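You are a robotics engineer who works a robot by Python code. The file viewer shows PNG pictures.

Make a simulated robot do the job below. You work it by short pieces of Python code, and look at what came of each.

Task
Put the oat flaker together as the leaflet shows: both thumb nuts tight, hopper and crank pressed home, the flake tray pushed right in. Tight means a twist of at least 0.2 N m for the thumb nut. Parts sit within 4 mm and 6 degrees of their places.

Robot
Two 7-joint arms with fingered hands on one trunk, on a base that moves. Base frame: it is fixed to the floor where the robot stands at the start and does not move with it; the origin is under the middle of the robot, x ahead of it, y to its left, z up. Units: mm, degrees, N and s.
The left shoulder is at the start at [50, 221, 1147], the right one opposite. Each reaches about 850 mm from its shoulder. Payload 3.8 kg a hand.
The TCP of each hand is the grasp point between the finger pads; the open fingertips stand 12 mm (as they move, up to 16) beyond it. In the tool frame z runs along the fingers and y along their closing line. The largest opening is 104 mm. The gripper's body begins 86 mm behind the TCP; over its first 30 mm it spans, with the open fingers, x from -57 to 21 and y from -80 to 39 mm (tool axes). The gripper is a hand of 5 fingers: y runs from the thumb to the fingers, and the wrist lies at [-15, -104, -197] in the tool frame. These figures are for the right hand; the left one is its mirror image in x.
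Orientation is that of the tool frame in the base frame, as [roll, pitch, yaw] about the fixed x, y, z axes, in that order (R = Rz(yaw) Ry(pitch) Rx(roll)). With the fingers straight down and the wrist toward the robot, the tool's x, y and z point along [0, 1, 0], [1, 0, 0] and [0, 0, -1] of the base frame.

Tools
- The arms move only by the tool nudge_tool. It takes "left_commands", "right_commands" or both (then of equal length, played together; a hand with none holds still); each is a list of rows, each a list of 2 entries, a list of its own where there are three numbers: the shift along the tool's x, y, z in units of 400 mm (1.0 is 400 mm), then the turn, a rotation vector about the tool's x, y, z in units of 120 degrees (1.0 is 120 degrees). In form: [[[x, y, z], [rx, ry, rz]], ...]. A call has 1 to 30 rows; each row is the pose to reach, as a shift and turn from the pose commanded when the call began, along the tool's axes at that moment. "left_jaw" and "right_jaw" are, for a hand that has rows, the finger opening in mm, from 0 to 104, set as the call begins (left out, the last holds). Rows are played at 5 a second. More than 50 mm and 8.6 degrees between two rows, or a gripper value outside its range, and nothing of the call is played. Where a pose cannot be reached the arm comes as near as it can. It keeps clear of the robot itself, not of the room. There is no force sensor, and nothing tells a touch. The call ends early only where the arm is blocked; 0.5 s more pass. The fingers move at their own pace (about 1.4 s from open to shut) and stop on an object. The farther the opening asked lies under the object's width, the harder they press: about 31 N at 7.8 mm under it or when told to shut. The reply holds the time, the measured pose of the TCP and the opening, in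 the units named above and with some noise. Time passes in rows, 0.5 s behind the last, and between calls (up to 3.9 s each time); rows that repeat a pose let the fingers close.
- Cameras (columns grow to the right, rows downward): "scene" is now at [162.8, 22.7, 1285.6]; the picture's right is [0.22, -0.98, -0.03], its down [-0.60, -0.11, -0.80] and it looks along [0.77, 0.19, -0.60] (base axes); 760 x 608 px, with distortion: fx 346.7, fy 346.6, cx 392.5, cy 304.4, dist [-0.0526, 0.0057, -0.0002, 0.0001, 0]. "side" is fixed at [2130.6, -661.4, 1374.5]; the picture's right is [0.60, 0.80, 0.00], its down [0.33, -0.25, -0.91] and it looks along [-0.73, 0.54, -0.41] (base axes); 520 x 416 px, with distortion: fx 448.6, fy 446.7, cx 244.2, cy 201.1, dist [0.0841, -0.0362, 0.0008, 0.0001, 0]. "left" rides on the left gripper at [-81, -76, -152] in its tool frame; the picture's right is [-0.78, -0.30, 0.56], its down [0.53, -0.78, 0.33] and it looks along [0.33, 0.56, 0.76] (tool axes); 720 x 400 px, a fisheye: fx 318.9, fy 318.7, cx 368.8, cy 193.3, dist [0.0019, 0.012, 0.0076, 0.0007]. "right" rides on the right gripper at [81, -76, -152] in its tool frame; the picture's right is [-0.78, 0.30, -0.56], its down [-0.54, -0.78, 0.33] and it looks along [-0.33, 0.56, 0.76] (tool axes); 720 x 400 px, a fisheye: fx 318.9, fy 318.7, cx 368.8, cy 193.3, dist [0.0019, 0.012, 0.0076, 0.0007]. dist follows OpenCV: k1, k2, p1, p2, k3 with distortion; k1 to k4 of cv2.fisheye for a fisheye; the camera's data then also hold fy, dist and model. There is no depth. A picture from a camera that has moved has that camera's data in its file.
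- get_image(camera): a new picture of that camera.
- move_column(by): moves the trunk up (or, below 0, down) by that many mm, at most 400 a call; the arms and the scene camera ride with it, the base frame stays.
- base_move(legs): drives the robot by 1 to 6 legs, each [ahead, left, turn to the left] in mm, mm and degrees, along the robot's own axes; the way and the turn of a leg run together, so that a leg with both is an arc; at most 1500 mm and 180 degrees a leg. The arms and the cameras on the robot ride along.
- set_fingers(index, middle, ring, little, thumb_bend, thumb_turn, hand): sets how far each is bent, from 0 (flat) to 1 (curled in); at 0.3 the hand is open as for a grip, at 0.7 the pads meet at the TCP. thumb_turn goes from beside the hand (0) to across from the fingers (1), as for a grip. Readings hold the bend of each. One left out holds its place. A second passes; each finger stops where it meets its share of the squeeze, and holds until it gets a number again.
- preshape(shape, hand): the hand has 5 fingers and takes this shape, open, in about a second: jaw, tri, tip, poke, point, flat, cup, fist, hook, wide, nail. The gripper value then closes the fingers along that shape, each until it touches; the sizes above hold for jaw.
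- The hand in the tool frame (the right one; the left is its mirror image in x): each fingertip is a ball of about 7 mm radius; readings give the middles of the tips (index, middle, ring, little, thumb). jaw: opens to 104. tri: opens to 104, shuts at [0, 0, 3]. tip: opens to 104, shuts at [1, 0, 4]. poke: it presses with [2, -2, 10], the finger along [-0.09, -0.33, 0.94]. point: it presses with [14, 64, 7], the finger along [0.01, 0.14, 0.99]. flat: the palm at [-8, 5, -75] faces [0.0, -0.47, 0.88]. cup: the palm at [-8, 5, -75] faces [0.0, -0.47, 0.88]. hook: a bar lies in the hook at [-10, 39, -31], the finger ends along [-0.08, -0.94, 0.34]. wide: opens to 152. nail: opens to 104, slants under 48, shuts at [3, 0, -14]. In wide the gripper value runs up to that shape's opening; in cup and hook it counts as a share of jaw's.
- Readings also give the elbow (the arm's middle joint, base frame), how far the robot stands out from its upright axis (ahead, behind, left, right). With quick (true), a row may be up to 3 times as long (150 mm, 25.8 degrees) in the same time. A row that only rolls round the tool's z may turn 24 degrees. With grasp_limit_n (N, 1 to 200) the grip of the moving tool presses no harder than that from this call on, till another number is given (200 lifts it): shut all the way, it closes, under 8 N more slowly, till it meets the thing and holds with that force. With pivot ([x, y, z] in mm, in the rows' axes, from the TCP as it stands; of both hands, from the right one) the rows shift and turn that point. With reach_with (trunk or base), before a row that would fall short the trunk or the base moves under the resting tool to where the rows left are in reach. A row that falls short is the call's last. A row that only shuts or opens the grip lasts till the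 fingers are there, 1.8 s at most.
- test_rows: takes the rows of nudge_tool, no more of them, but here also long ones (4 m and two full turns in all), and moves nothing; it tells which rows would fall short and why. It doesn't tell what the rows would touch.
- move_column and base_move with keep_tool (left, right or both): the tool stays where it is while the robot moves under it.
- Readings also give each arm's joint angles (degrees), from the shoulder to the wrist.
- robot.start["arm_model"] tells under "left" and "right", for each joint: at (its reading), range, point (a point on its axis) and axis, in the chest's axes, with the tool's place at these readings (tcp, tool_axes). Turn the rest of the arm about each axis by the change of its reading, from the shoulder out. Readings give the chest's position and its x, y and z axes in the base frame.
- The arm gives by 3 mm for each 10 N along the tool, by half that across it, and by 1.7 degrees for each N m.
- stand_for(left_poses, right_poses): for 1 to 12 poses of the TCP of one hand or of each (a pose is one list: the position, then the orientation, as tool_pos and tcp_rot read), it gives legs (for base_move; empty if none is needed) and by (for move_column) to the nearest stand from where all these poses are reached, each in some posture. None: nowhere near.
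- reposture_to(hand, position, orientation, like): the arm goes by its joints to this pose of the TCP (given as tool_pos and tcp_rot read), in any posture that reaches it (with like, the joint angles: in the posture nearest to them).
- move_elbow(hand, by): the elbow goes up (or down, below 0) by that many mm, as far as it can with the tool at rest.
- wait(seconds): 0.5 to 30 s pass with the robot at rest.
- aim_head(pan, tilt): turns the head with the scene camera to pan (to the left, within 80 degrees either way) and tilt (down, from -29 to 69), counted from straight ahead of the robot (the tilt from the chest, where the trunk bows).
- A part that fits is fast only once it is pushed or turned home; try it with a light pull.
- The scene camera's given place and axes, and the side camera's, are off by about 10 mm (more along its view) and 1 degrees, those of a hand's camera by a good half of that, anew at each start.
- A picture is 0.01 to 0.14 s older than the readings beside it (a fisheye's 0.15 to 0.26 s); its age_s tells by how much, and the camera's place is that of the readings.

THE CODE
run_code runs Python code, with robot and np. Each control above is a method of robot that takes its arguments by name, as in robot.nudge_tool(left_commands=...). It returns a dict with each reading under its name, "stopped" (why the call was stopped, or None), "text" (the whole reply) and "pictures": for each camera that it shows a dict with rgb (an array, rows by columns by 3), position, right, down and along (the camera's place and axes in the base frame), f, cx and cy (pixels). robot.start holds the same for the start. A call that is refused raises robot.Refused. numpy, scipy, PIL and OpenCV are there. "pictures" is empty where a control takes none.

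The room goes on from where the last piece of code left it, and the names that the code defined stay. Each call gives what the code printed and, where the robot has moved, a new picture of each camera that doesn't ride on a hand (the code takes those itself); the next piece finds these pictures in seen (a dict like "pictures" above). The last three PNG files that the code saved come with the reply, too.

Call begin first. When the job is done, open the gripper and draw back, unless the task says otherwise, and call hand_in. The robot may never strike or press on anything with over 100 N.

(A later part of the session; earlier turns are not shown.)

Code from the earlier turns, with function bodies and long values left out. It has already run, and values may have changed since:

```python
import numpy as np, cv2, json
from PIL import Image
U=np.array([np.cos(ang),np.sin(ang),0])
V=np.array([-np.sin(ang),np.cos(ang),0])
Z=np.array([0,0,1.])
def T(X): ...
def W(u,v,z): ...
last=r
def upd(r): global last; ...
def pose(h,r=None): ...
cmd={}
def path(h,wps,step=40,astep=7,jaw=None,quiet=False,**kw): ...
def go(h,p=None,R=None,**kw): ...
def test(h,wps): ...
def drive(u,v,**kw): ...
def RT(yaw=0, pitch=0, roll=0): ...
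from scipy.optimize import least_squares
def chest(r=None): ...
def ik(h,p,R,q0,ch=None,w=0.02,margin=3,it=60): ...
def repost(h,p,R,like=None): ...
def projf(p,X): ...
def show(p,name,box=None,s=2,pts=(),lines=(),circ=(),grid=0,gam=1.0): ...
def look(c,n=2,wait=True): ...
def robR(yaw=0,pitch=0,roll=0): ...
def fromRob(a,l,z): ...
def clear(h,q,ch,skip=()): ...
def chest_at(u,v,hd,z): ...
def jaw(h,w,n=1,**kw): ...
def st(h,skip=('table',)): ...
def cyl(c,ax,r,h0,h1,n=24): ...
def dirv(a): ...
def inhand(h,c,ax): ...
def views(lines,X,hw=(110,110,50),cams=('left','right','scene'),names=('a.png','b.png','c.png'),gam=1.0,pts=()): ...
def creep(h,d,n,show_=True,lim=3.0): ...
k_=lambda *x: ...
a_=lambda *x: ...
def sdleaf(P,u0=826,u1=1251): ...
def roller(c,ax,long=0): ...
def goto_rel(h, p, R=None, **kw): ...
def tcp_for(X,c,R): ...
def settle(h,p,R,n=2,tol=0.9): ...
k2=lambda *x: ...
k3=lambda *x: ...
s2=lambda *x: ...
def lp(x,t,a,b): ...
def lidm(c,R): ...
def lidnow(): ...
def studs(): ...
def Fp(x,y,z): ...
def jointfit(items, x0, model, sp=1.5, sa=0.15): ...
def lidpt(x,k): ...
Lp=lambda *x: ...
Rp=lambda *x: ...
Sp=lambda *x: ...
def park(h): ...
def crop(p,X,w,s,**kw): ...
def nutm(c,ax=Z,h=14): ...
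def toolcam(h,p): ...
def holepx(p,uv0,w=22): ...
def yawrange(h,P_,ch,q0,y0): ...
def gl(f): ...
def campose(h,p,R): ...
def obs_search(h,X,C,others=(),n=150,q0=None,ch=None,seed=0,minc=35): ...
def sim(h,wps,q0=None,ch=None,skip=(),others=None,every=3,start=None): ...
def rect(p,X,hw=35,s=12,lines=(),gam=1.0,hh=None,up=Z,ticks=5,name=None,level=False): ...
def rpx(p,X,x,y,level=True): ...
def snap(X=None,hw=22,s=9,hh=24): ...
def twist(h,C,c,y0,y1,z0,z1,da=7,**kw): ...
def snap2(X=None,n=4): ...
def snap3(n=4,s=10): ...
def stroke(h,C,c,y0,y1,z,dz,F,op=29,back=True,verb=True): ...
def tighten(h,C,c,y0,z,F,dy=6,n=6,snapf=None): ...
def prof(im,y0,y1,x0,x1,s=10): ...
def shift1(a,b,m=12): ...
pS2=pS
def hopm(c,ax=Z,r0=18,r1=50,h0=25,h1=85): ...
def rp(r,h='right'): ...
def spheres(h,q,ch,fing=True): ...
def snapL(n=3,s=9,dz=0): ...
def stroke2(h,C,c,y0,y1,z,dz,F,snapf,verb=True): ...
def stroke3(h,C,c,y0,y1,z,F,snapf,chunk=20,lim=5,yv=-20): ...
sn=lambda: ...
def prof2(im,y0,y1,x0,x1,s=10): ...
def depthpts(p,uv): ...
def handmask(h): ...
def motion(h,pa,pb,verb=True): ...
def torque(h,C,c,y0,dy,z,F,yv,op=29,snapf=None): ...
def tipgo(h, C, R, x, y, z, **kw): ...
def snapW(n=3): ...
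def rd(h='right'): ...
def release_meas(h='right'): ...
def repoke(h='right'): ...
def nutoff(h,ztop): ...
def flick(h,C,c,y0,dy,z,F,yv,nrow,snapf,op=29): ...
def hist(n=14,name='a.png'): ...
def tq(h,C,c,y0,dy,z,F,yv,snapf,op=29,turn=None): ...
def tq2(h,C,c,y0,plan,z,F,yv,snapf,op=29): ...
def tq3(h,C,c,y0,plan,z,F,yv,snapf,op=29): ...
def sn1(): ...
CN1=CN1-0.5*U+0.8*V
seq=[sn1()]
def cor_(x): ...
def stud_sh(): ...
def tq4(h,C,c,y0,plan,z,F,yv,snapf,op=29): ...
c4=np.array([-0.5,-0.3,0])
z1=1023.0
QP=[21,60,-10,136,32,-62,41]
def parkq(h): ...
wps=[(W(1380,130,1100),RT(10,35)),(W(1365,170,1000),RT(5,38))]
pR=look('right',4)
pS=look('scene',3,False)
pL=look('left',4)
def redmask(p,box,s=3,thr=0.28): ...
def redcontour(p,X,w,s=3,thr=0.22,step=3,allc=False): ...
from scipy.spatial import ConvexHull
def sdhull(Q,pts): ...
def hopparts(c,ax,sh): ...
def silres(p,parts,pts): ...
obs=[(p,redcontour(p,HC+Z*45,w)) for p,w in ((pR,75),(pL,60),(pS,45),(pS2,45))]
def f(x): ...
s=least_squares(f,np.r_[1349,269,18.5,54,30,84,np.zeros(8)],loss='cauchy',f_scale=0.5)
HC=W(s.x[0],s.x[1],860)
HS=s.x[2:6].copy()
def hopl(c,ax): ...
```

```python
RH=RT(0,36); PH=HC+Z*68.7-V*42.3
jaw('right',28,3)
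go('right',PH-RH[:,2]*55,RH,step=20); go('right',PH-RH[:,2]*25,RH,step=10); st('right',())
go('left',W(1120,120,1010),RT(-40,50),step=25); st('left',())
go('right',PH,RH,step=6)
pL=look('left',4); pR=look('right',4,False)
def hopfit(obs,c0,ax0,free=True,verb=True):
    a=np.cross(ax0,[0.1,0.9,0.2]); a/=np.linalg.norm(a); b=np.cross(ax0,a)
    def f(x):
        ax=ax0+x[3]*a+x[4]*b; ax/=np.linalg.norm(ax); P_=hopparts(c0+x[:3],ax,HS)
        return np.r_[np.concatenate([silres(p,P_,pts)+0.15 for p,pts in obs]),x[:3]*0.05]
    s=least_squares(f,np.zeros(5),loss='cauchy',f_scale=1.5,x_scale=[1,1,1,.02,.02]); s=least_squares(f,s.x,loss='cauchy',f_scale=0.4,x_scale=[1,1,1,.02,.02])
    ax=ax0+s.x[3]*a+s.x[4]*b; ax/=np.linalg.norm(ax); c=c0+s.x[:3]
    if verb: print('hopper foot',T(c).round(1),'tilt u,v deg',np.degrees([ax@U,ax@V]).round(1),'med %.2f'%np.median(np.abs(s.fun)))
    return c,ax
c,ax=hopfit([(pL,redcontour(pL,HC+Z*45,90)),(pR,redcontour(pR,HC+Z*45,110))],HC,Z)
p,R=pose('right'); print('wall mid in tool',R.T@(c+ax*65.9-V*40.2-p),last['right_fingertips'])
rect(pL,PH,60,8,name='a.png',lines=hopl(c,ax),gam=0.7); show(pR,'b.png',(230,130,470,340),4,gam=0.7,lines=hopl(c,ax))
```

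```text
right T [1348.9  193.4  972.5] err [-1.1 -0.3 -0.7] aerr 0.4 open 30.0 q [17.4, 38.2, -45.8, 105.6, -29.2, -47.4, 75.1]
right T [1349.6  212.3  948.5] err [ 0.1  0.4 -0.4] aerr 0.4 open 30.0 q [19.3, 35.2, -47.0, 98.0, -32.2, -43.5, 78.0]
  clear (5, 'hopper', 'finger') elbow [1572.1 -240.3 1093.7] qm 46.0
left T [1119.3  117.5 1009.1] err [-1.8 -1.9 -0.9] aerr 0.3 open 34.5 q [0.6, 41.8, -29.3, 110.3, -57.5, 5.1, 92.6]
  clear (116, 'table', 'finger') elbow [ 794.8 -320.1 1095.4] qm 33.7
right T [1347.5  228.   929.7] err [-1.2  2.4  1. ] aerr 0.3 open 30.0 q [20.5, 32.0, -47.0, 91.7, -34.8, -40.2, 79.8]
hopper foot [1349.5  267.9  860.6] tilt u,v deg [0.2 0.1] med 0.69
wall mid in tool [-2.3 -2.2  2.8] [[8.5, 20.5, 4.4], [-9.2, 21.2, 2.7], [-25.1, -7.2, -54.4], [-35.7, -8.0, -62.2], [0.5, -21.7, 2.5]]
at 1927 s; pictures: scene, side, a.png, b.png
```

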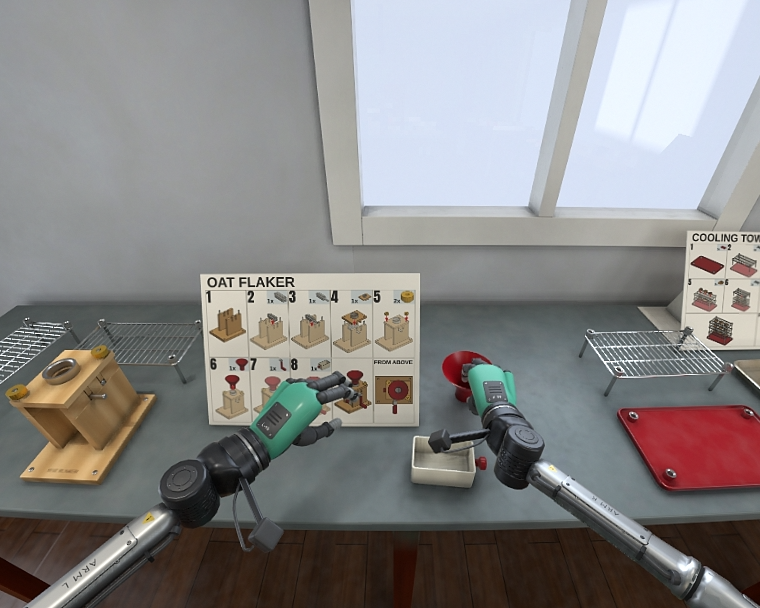

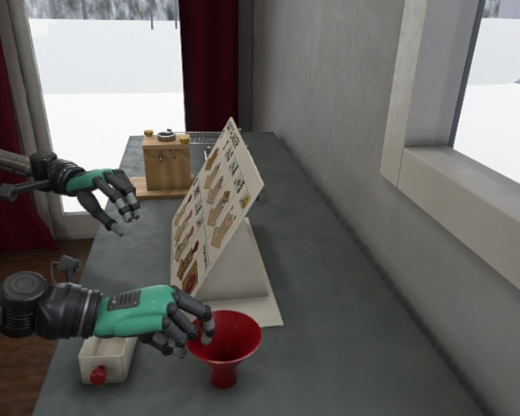

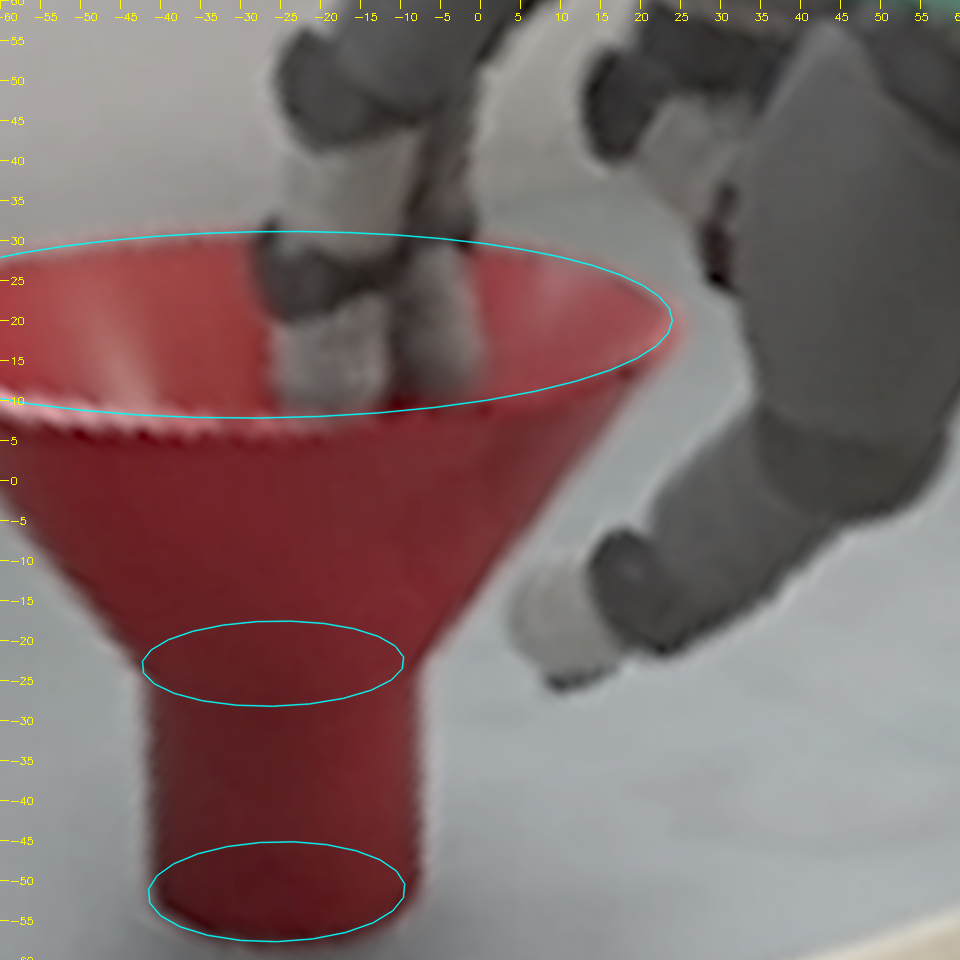

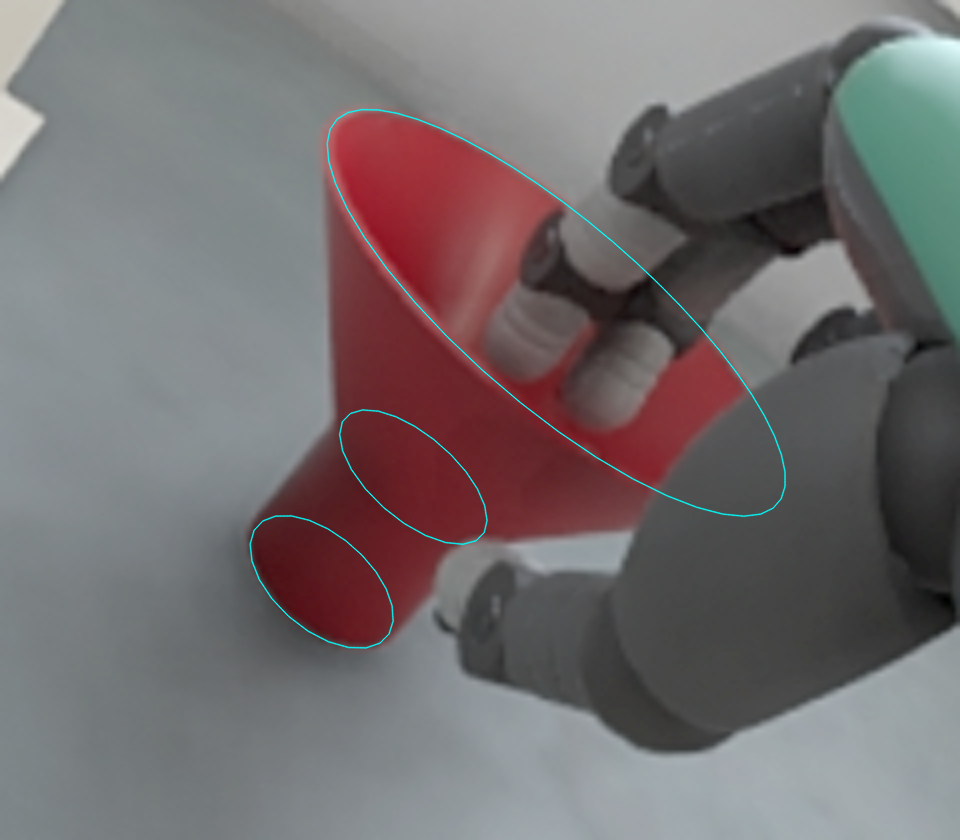

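```python
go('right',cmd['right'][0]+RH@np.array([-1.7,-1.6,0]),None,step=2)
jaw('right',14,4,grasp_limit_n=15); print(last['right_opening'])
def hopnow(c0,ax0,w=(90,115),cams=('left','right')):
    upd(robot.wait(seconds=0.5)); P_=[look(k,3,False) for k in cams]
    c,ax=hopfit([(p,redcontour(p,c0+ax0*45,w_,allc=False)) for p,w_ in zip(P_,w)],c0,ax0); p,R=pose('right')
    print('   in tool: foot',(R.T@(c-p)).round(1),'axis',(R.T@ax).round(3),'wall',(R.T@(c+ax*65.9-V*40.2-p)).round(1),last['right_opening']); return c,ax,P_
c,ax,P_=hopnow(HC,Z)
jaw('right',0,8,grasp_limit_n=15); print(last['right_fingertips'])
c,ax,P_=hopnow(HC,Z)
rect(P_[0],PH,60,8,name='a.png',lines=hopl(c,ax),gam=0.7); show(P_[1],'b.png',(230,130,470,340),4,gam=0.7,lines=hopl(c,ax))
```

```text
right T [1349.6  225.9  929.7] err [-1.2  1.4  1.9] aerr 0.3 open 30.0 q [20.1, 32.3, -46.8, 91.8, -35.2, -40.0, 80.1]
15.0
hopper foot [1350.   268.   860.6] tilt u,v deg [0.1 0.1] med 0.68
   in tool: foot [-0.9 -6.6 80.7] axis [ 0.   0.6 -0.8] wall [-0.6 -0.2  3.8] 15.7
[[8.6, 3.1, 4.5], [-6.9, 3.2, 4.0], [-25.3, -4.2, -65.0], [-37.5, -5.2, -70.6], [0.0, -7.7, 3.0]]
hopper foot [1350.1  266.5  861. ] tilt u,v deg [-0.2 -1.8] med 0.89
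   in tool: foot [-1.  -7.7 79.7] axis [ 0.   0.6 -0.8] wall [-0.4 -3.1  1.6] 0.0
at 1933 s; pictures: scene, side, a.png, b.png
```

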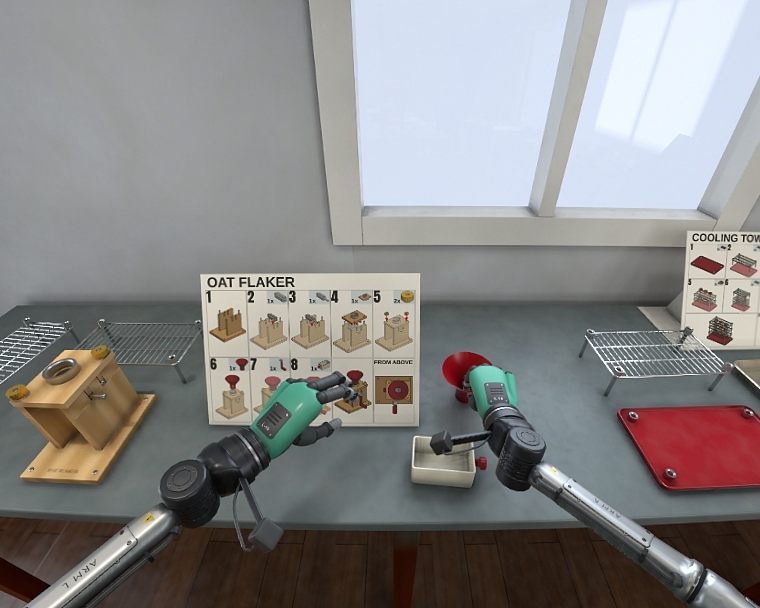

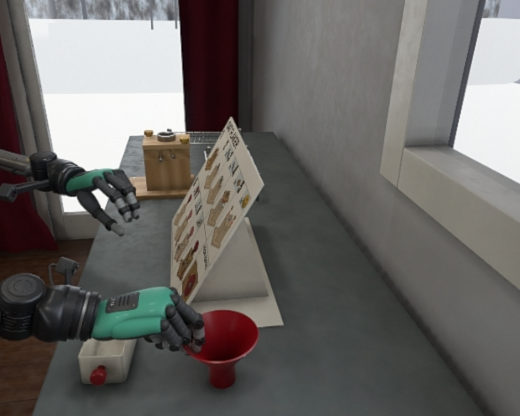

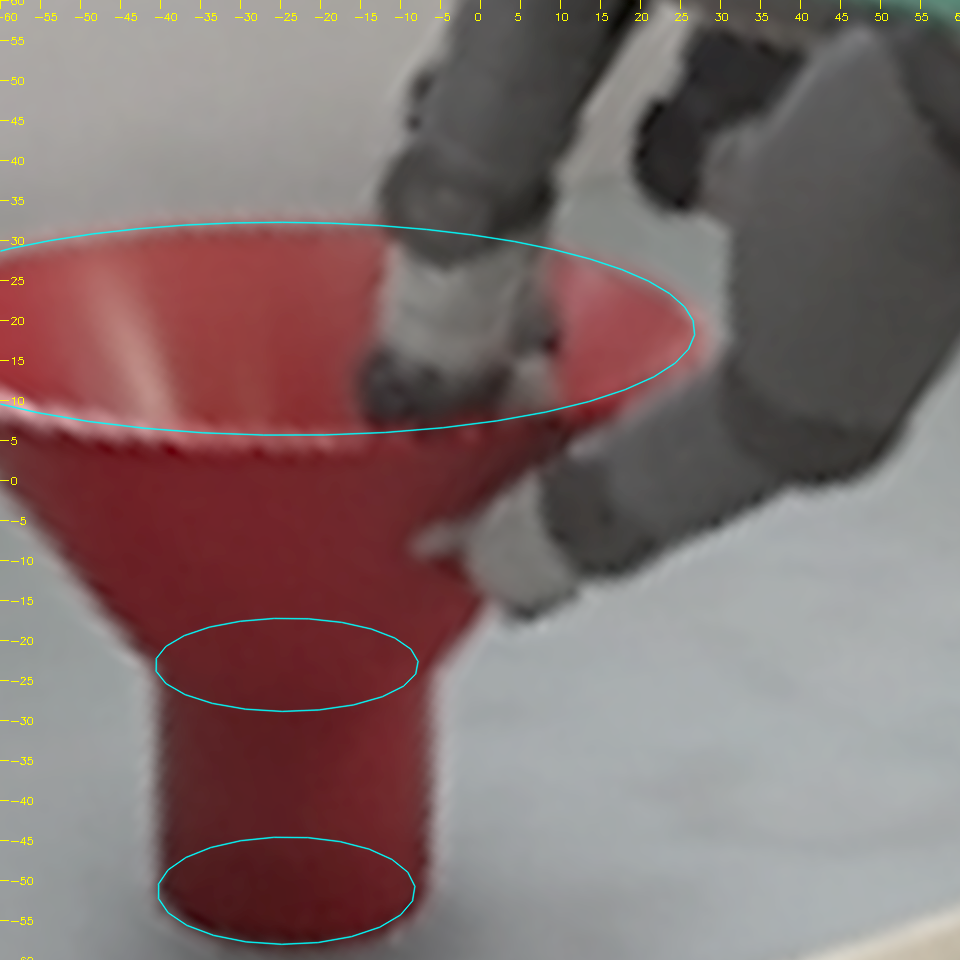

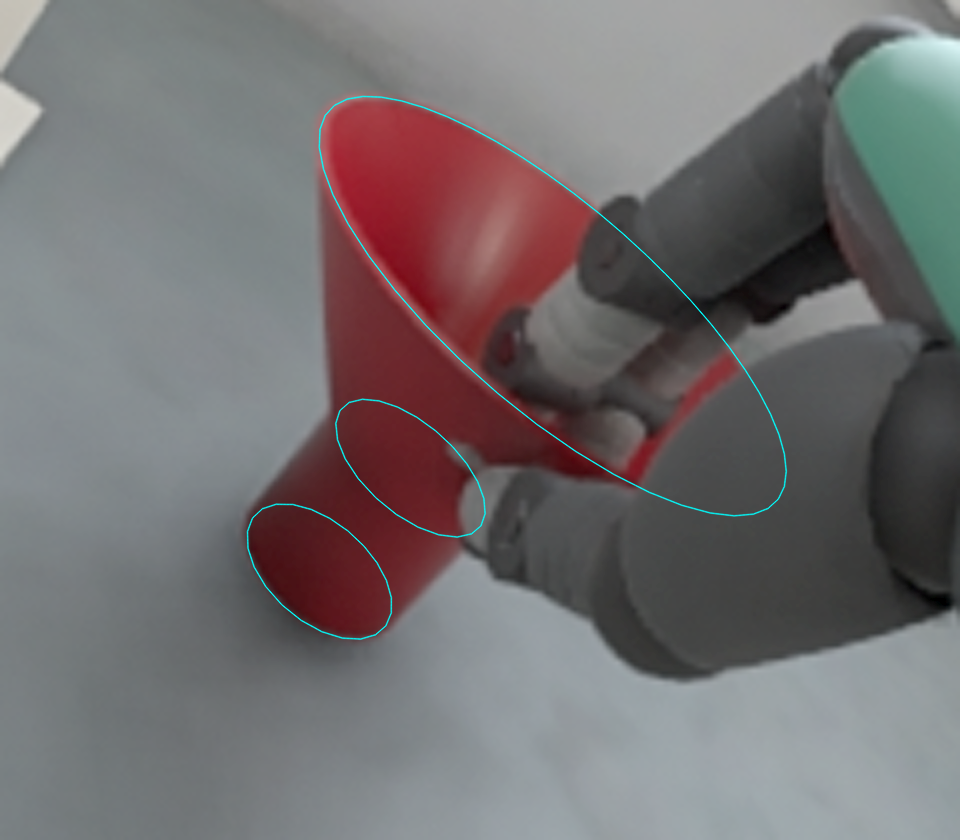

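```python
go('right',cmd['right'][0]+Z*20,None,step=5)
c,ax,P_=hopnow(c+Z*20,ax)
upd(robot.wait(seconds=5))
c,ax,P2_=hopnow(c,ax); print(last['right_fingertips'])
rect(P2_[0],PH+Z*20,60,8,name='a.png',lines=hopl(c,ax),gam=0.7); show(P2_[1],'b.png',(230,130,470,340),4,gam=0.7,lines=hopl(c,ax))
```

```text
right T [1352.   227.3  947.9] err [1.6 1.5 0.1] aerr 0.4 open 0.0 q [21.0, 33.8, -46.4, 94.9, -31.2, -41.7, 77.0]
hopper foot [1352.3  248.2  873.4] tilt u,v deg [-0.8 14.6] med 1.22
   in tool: foot [ -1.1 -26.6  72.9] axis [ 0.   0.8 -0.6] wall [ 0.3 -8.1  7.6] 0.0
hopper foot [1351.4  248.8  872.5] tilt u,v deg [-0.5 14.4] med 1.22
   in tool: foot [ -0.3 -26.7  73.9] axis [ 0.   0.8 -0.6] wall [ 0.7 -8.4  8.4] 0.0
[[9.7, 3.4, 3.6], [-6.9, 3.2, 4.0], [-25.3, -4.2, -65.0], [-37.5, -5.2, -70.6], [1.7, -8.3, 3.0]]
at 1941 s; pictures: scene, side, a.png, b.png
```

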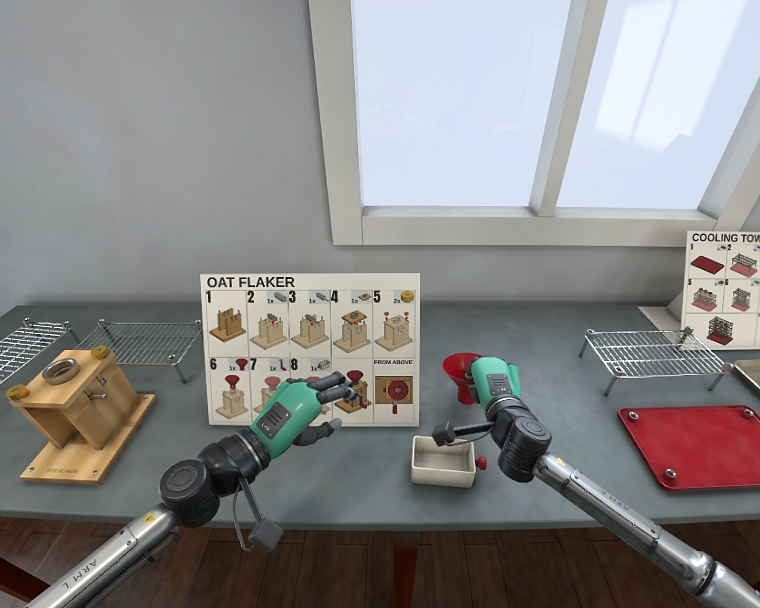

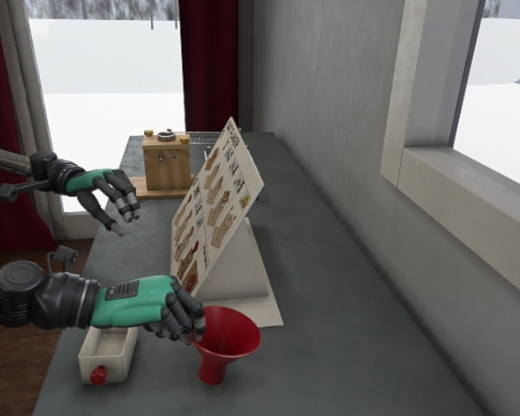

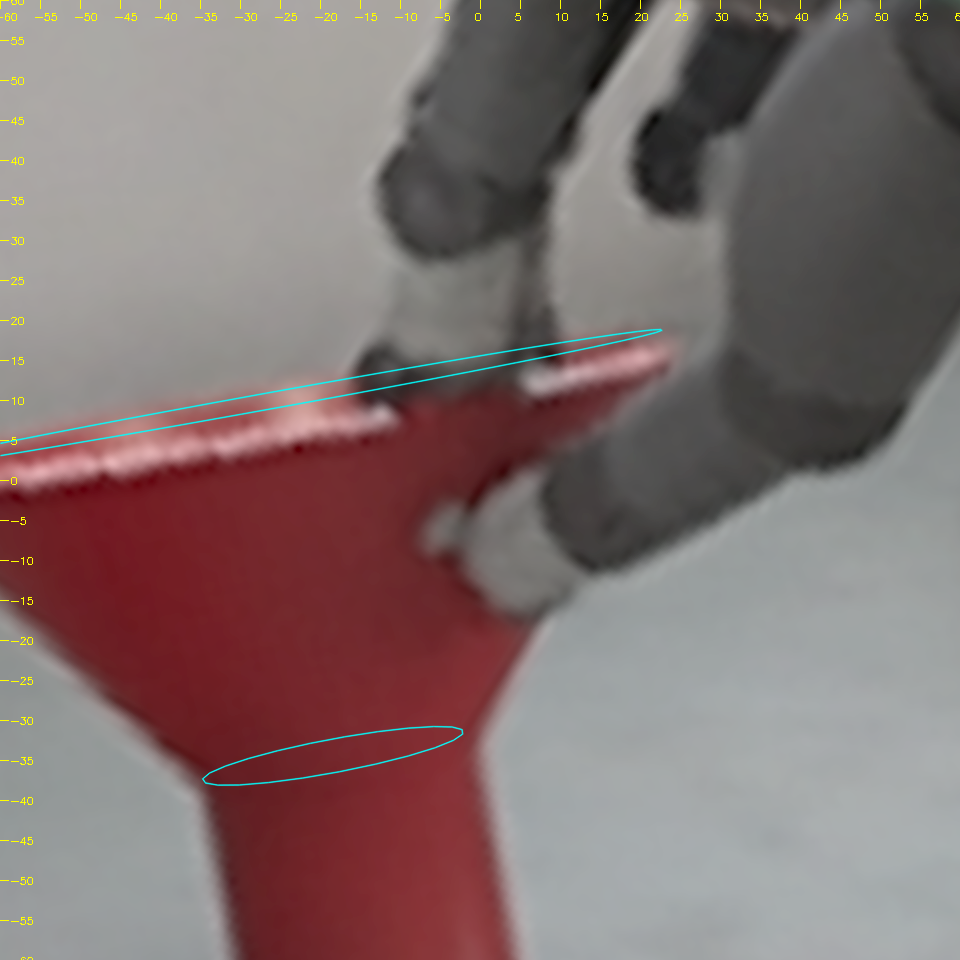

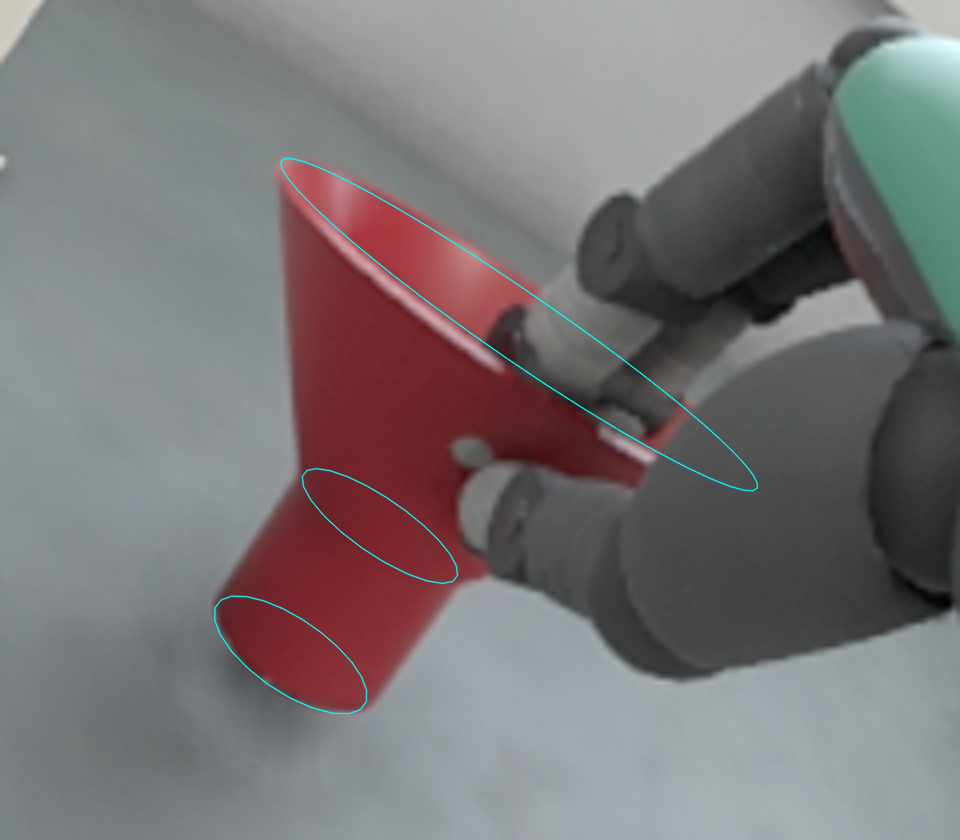

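```python
def unocc(p,pts,h='right'):
    p0,R=pose(h); keep=np.ones(len(pts),bool); sx=1 if h=='right' else -1
    for X,r in [((0,0,0),20),((0,10,-20),24),((0,-15,-20),16),((0,20,-45),26),((0,-25,-45),22),((-25,0,-55),26),((0,-35,-70),28),((0,10,-80),35),((0,-45,-100),32),((0,-30,-130),40)]:
        Xw=p0+R@(np.array(X)*[sx,1,1]); uv=projf(p,Xw)[0]; keep&=np.linalg.norm(pts-uv,axis=1)>r*p['f']/np.linalg.norm(Xw-p['position'])*1.05
    return pts[keep]
def hopnow(c0,ax0,w=(110,125),cams=('left','right'),wait=True):
    if wait: upd(robot.wait(seconds=0.5))
    P_=[look(k,3,False) for k in cams]
    c,ax=hopfit([(p,unocc(p,redcontour(p,c0+ax0*45,w_))) for p,w_ in zip(P_,w)],c0,ax0); p,R=pose('right')
    print('   in tool: foot',(R.T@(c-p)).round(1),'axis deg',np.degrees(np.arctan2((R.T@ax)[1],-(R.T@ax)[2])).round(1),np.degrees((R.T@ax)[0]).round(1)); return c,ax,P_
c,ax,P_=hopnow(c,ax); p,R=pose('right'); ct,at=R.T@(c-p),R.T@ax
go('right',cmd['right'][0]+Z*20,RT(0,51),step=5,astep=3)
p,R=pose('right'); c,ax,P_=hopnow(p+R@ct,R@at); p,R=pose('right'); ct,at=R.T@(c-p),R.T@ax
rect(P_[0],c+Z*45,65,7,name='a.png',lines=hopl(c,ax),gam=0.7); show(P_[1],'b.png',(230,130,470,340),4,gam=0.7,lines=hopl(c,ax)); st('right',('hopper',))
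```

```text
hopper foot [1351.8  249.7  872.2] tilt u,v deg [-0.7 13.3] med 0.57
   in tool: foot [ -0.6 -26.2  74.7] axis deg 49.5 0.9
right T [1351.   225.4  968.5] err [-0.2  0.3  0.7] aerr 0.2 open 0.0 q [14.4, 30.8, -43.1, 93.1, -63.5, -38.8, 98.9]
hopper foot [1349.3  261.4  902. ] tilt u,v deg [-1.   1.5] med 0.28
   in tool: foot [  1.4 -28.9  69.6] axis deg 52.5 1.2
  clear (43, 'tray', 'finger') elbow [1554.4 -257.4 1078.9] qm 50.900000000000006
at 1943 s; pictures: scene, side, a.png, b.png
```

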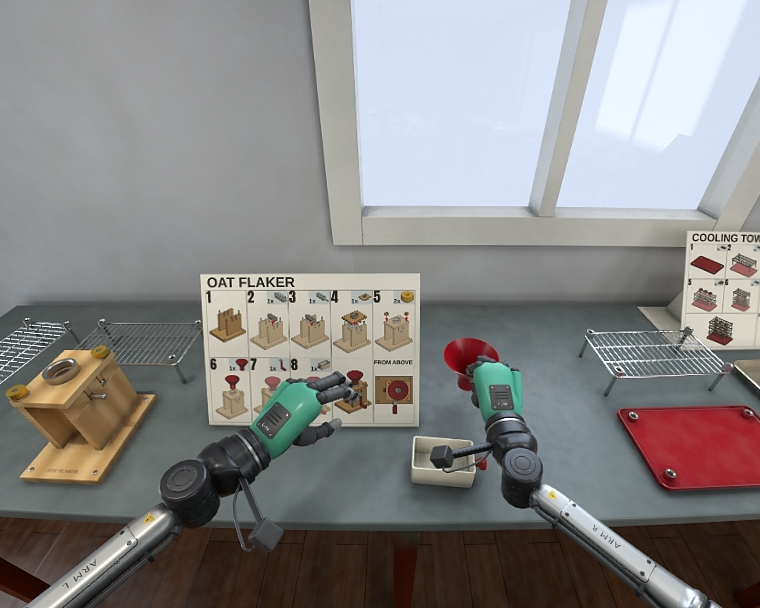

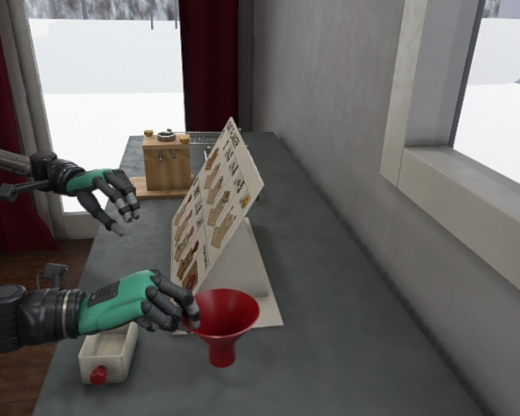

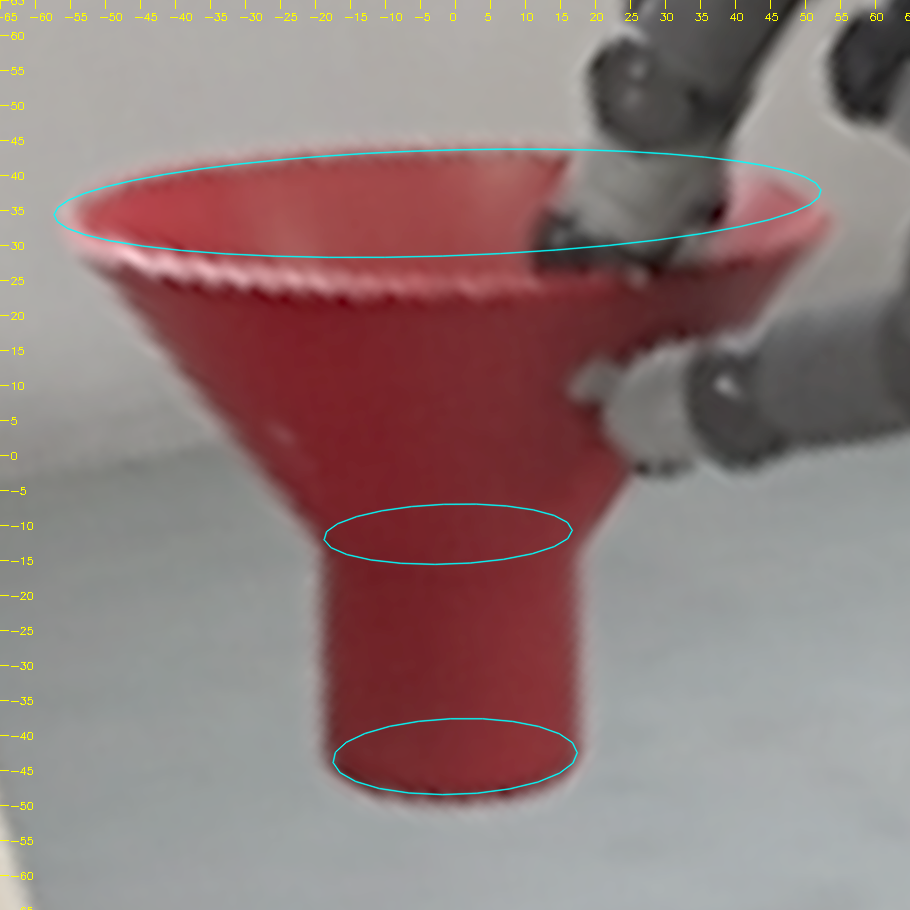

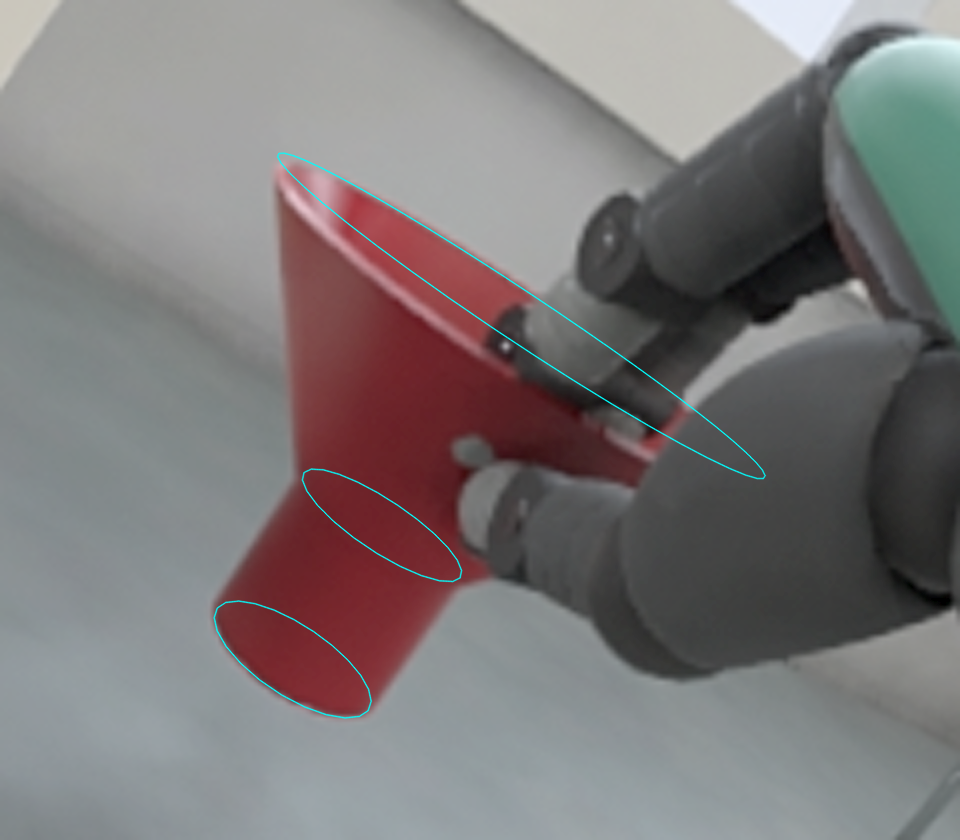

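```python
RH=RT(0,51); ref_in=P_[1]
parkq('left')
wps=[(W(1350,215,1050),RH),(W(1350,175,1125),RH)]
q=sim('right',wps,skip=('hopper',))
for (u,v) in ((462,-400),(462,-440),(500,-420)):
    q2,er=ik('right',Fp(0,-36,1085),RH,q,chest_at(u,v,0,1327)); print(u,v,q2.round(),round(er,1))
path('right',wps,step=12)
r=drive(1200,-410); print(r['stopped'],T(pose('right')[0]))
r=drive(465,-415); print(r['stopped'],T(pose('right')[0]))
pR=look('right',3); Image.fromarray(np.hstack([show(p,None,(260,140,430,330),4,gam=0.7) for p in (ref_in,pR)])).save('a.png')
```

```text
left clear (115, 'leaf', 'finger')
left T [ 988.4  136.  1246.4] q [38.6, 76.2, -30.8, 136.0, 33.4, -52.7, 56.7] elbow [ 702.7 -271.9 1272. ]
0 [1351.  222.  996.] [ 15.  33. -43.  99. -57. -41.  93.] 0.0 (66, 'tray', 'finger')  elb [1565. -256. 1082.]
3 [1350.  202. 1075.] [ 16.  40. -41. 114. -41. -48.  79.] 0.0 (116, 'leaf', 'finger')  elb [1594. -253. 1102.]
5 [1350.  175. 1125.] [ 16.  44. -40. 125. -33. -55.  73.] 0.0 (152, 'leaf', 'finger')  elb [1612. -256. 1117.]
462 -400 [ 15.  41. -42. 118. -41. -50.  78.] 0.0
462 -440 [ 21.  37. -42. 110. -38. -46.  77.] 0.0
500 -420 [ 21.  33. -45. 112. -41. -51.  75.] 0.0
right T [1350.   175.7 1127.3] err [0.3 0.6 2.3] aerr 0.3 open 0.0 q [16.2, 43.7, -39.2, 125.3, -32.9, -54.5, 71.9]
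robot [1201.9 -408.2] 61.5
None [1345.7  120.7 1127.1]
robot [ 460.9 -416.2] 61.6
None [ 608.3  113.7 1127.8]
at 1956 s; pictures: scene, side, a.png
```

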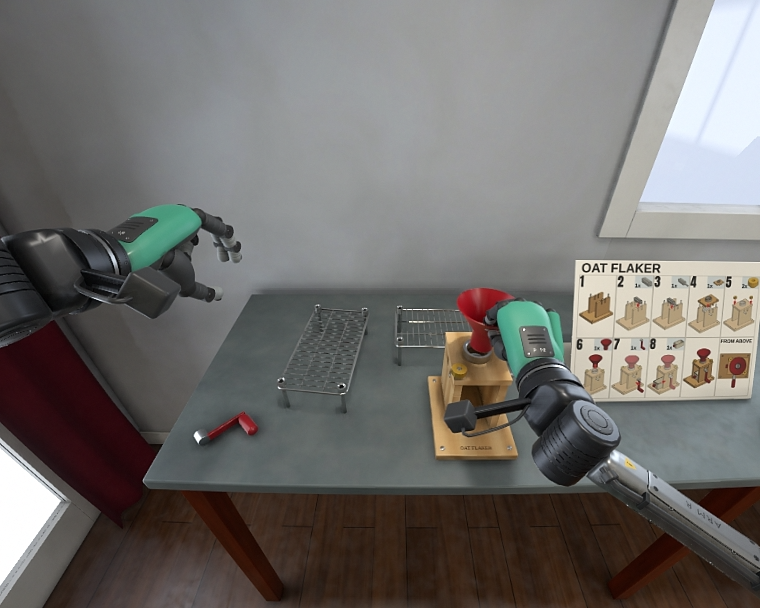

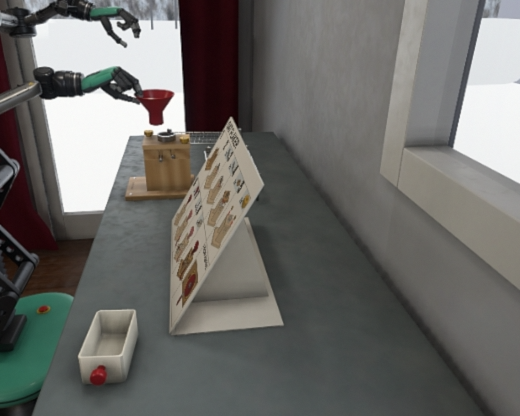

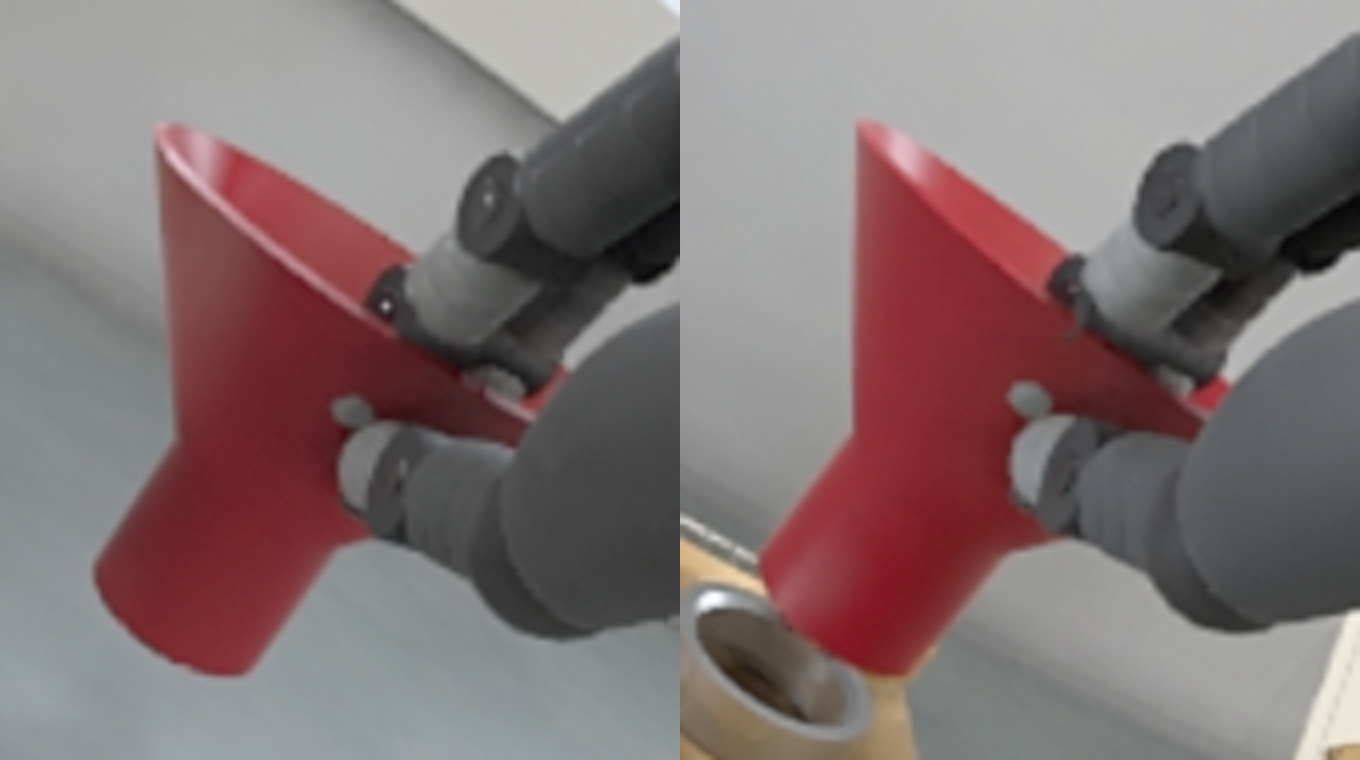

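```python
CT=Fp(0,0,1026)
oth=spheres('right',ik('right',Fp(0,-36,1085),RH,last['right_joint angles'],chest())[0],chest())+[(Fp(0,0,1085),60,'hop'),(Fp(0,0,1120),60,'hop')]
rg=np.random.default_rng(7); allr=[]
for k in range(30):
    C=W(rg.uniform(390,450),rg.uniform(150,200),rg.uniform(1045,1075))
    for a in obs_search('left',CT+Z*20,C,oth,25,seed=k): allr.append(a+(C,))
allr.sort(key=lambda a:-min(a[0],60)+0.1*a[1]+0.1*np.linalg.norm(a[8]-CT))
for a in allr[:6]: print(round(a[0]),round(a[1]),a[2],a[3],T(a[4]).round(),'z',np.array([a[5][:,2]@U,a[5][:,2]@V,a[5][2,2]]),a[6].round(),a[7],'C',T(a[8]).round())
```

```text
62 92 (62, 'flaker', 'finger') 63 [ 531.   37. 1028.] z [ 0.9 -0.4  0.3] [ 46.   4. -34.  44.  94. -96.  84.] [43.4 -8.4] C [ 413.  199. 1063.]
59 73 (59, 'flaker', 'finger') 60 [ 540.   42. 1020.] z [ 1.  -0.2  0.2] [ 38.  11. -37.  63.  94. -83. 102.] [41.2  0.2] C [ 392.  176. 1059.]
53 83 (53, 'rack2', 'wrist') 58 [ 562.   20. 1017.] z [ 0.8 -0.4  0.4] [ 35.   3. -30.  53.  95. -86.  75.] [ 42.7 -16.6] C [ 420.  162. 1045.]
52 101 (52, 'flaker', 'finger') 54 [ 539.   29. 1030.] z [ 0.8 -0.5  0.3] [ 47.  -2. -28.  35.  91. -99.  66.] [ 40.  -20.8] C [ 428.  195. 1068.]
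50 72 (50, 'flaker', 'finger') 53 [560.  43. 996.] z [ 1.  -0.2  0.1] [ 39.  10. -42.  64.  89. -80. 112.] [44.4  9.9] C [ 413.  171. 1052.]
51 94 (51, 'flaker', 'finger') 52 [ 549.   37. 1043.] z [ 0.8 -0.4  0.4] [ 44.   1. -31.  42.  99. -94.  79.] [ 38.1 -15.2] C [ 420.  194. 1056.]
at 1956 s; pictures: none, as the robot has not moved
```

```python
pO3,RO3=allr[1][4].copy(),allr[1][5].copy()
wps=[(pO3-U*150+Z*110,RO3),(pO3-U*80+Z*10,RO3),(pO3,RO3)]
sim('left',wps,others=spheres('right',np.array(last['right_joint angles']),chest()),every=4); print(test('left',wps)[:200])
path('left',wps[:2],step=30); st('left',()); go('left',pO3,RO3,step=20); st('left',())
go('right',Fp(0,-37,1105),RH,step=8)
pL=look('left',4); pR=look('right',4,False)
rect(pL,CT+Z*35,65,7.5,name='a.png',level=True,gam=0.8,lines=[[CT-Z*20,CT+Z*100]]); print([ (round(v@U,2),round(v@V,2)) for v in rect.ax])
rect(pR,CT+Z*35,65,7.5,name='b.png',level=True,gam=0.8,lines=[[CT-Z*20,CT+Z*100]]); print([ (round(v@U,2),round(v@V,2)) for v in rect.ax])
```

```text
0 [ 256.   72. 1241.] [ 42.  71. -32. 134.  38. -60.  56.] 0.0 (290, 'rack2', 'finger') 213 elb [ -32. -318. 1261.]
4 [ 280.   67. 1221.] [ 51.  58. -35. 125.  54. -80.  62.] 0.0 (269, 'rack2', 'finger') 221 elb [  -0. -263. 1239.]
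8 [ 304.   61. 1201.] [ 55.  49. -35. 112.  66. -92.  72.] 0.0 (238, 'rack2', 'finger') 195 elb [  29. -228. 1226.]
12 [ 329.   56. 1181.] [ 54.  42. -34. 100.  78. -98.  83.] 0.0 (209, 'rack2', 'finger') 173 elb [  55. -210. 1211.]
16 [ 353.   50. 1160.] [  50.   37.  -32.   89.   90. -100.   94.] 0.0 (174, 'rack2', 'finger') 157 elb [  76. -206. 1187.]
20 [ 378.   45. 1140.] [ 43.  32. -29.  81. 101. -99. 105.] 0.0 (153, 'rack2', 'finger') 144 elb [  95. -215. 1157.]
24 [ 418.   42. 1090.] [ 37.  27. -30.  76. 103. -93. 107.] 0.0 (121, 'rack2', 'finger') 125 elb [ 121. -226. 1127.]
28 [ 487.   42. 1027.] [ 37.  18. -36.  67.  98. -87. 102.] 0.0 (85, 'flaker', 'finger') 115 elb [ 167. -219. 1112.]
30 [ 540.   42. 1020.] [ 39.  11. -39.  63.  95. -83. 102.] 0.0 (59, 'flaker', 'finger') 76 elb [ 198. -210. 1112.]
every row is in reach
left fingertips at the last pose, as now bent (base frame): [[902.0, -197.0, 997.0], [891.0, -209.0, 999.0], [835.0, -175.0, 1019.0], [822.0, -178.0, 1022.0], [893.0, -190.0, 104
left T [ 459.5   40.8 1030.2] err [-1.1 -1.1  0.3] aerr 0.3 open 34.5 q [35.7, 20.3, -33.5, 68.4, 98.9, -89.0, 100.9]
  clear (89, 'rack2', 'cam') elbow [ 151.5 -228.1 1113.1] qm 26.0
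left T [ 538.2   41.8 1018.2] err [-1.7  0.5 -1.7] aerr 0.3 open 34.5 q [37.8, 11.2, -37.3, 63.3, 94.3, -83.3, 102.2]
  clear (59, 'flaker', 'finger') elbow [ 198.7 -210.3 1112.3] qm 31.700000000000003
right T [ 607.4  143.9 1103.7] err [-0.2  1.8 -1.3] aerr 0.4 open 0.0 q [17.9, 40.0, -39.9, 116.9, -35.7, -49.6, 73.9]
[(np.float64(0.02), np.float64(-1.0)), (np.float64(0.0), np.float64(0.0)), (np.float64(1.0), np.float64(0.02))]
[(np.float64(0.93), np.float64(-0.36)), (np.float64(0.0), np.float64(0.0)), (np.float64(0.36), np.float64(0.93))]
at 1966 s; pictures: scene, side, a.png, b.png
```

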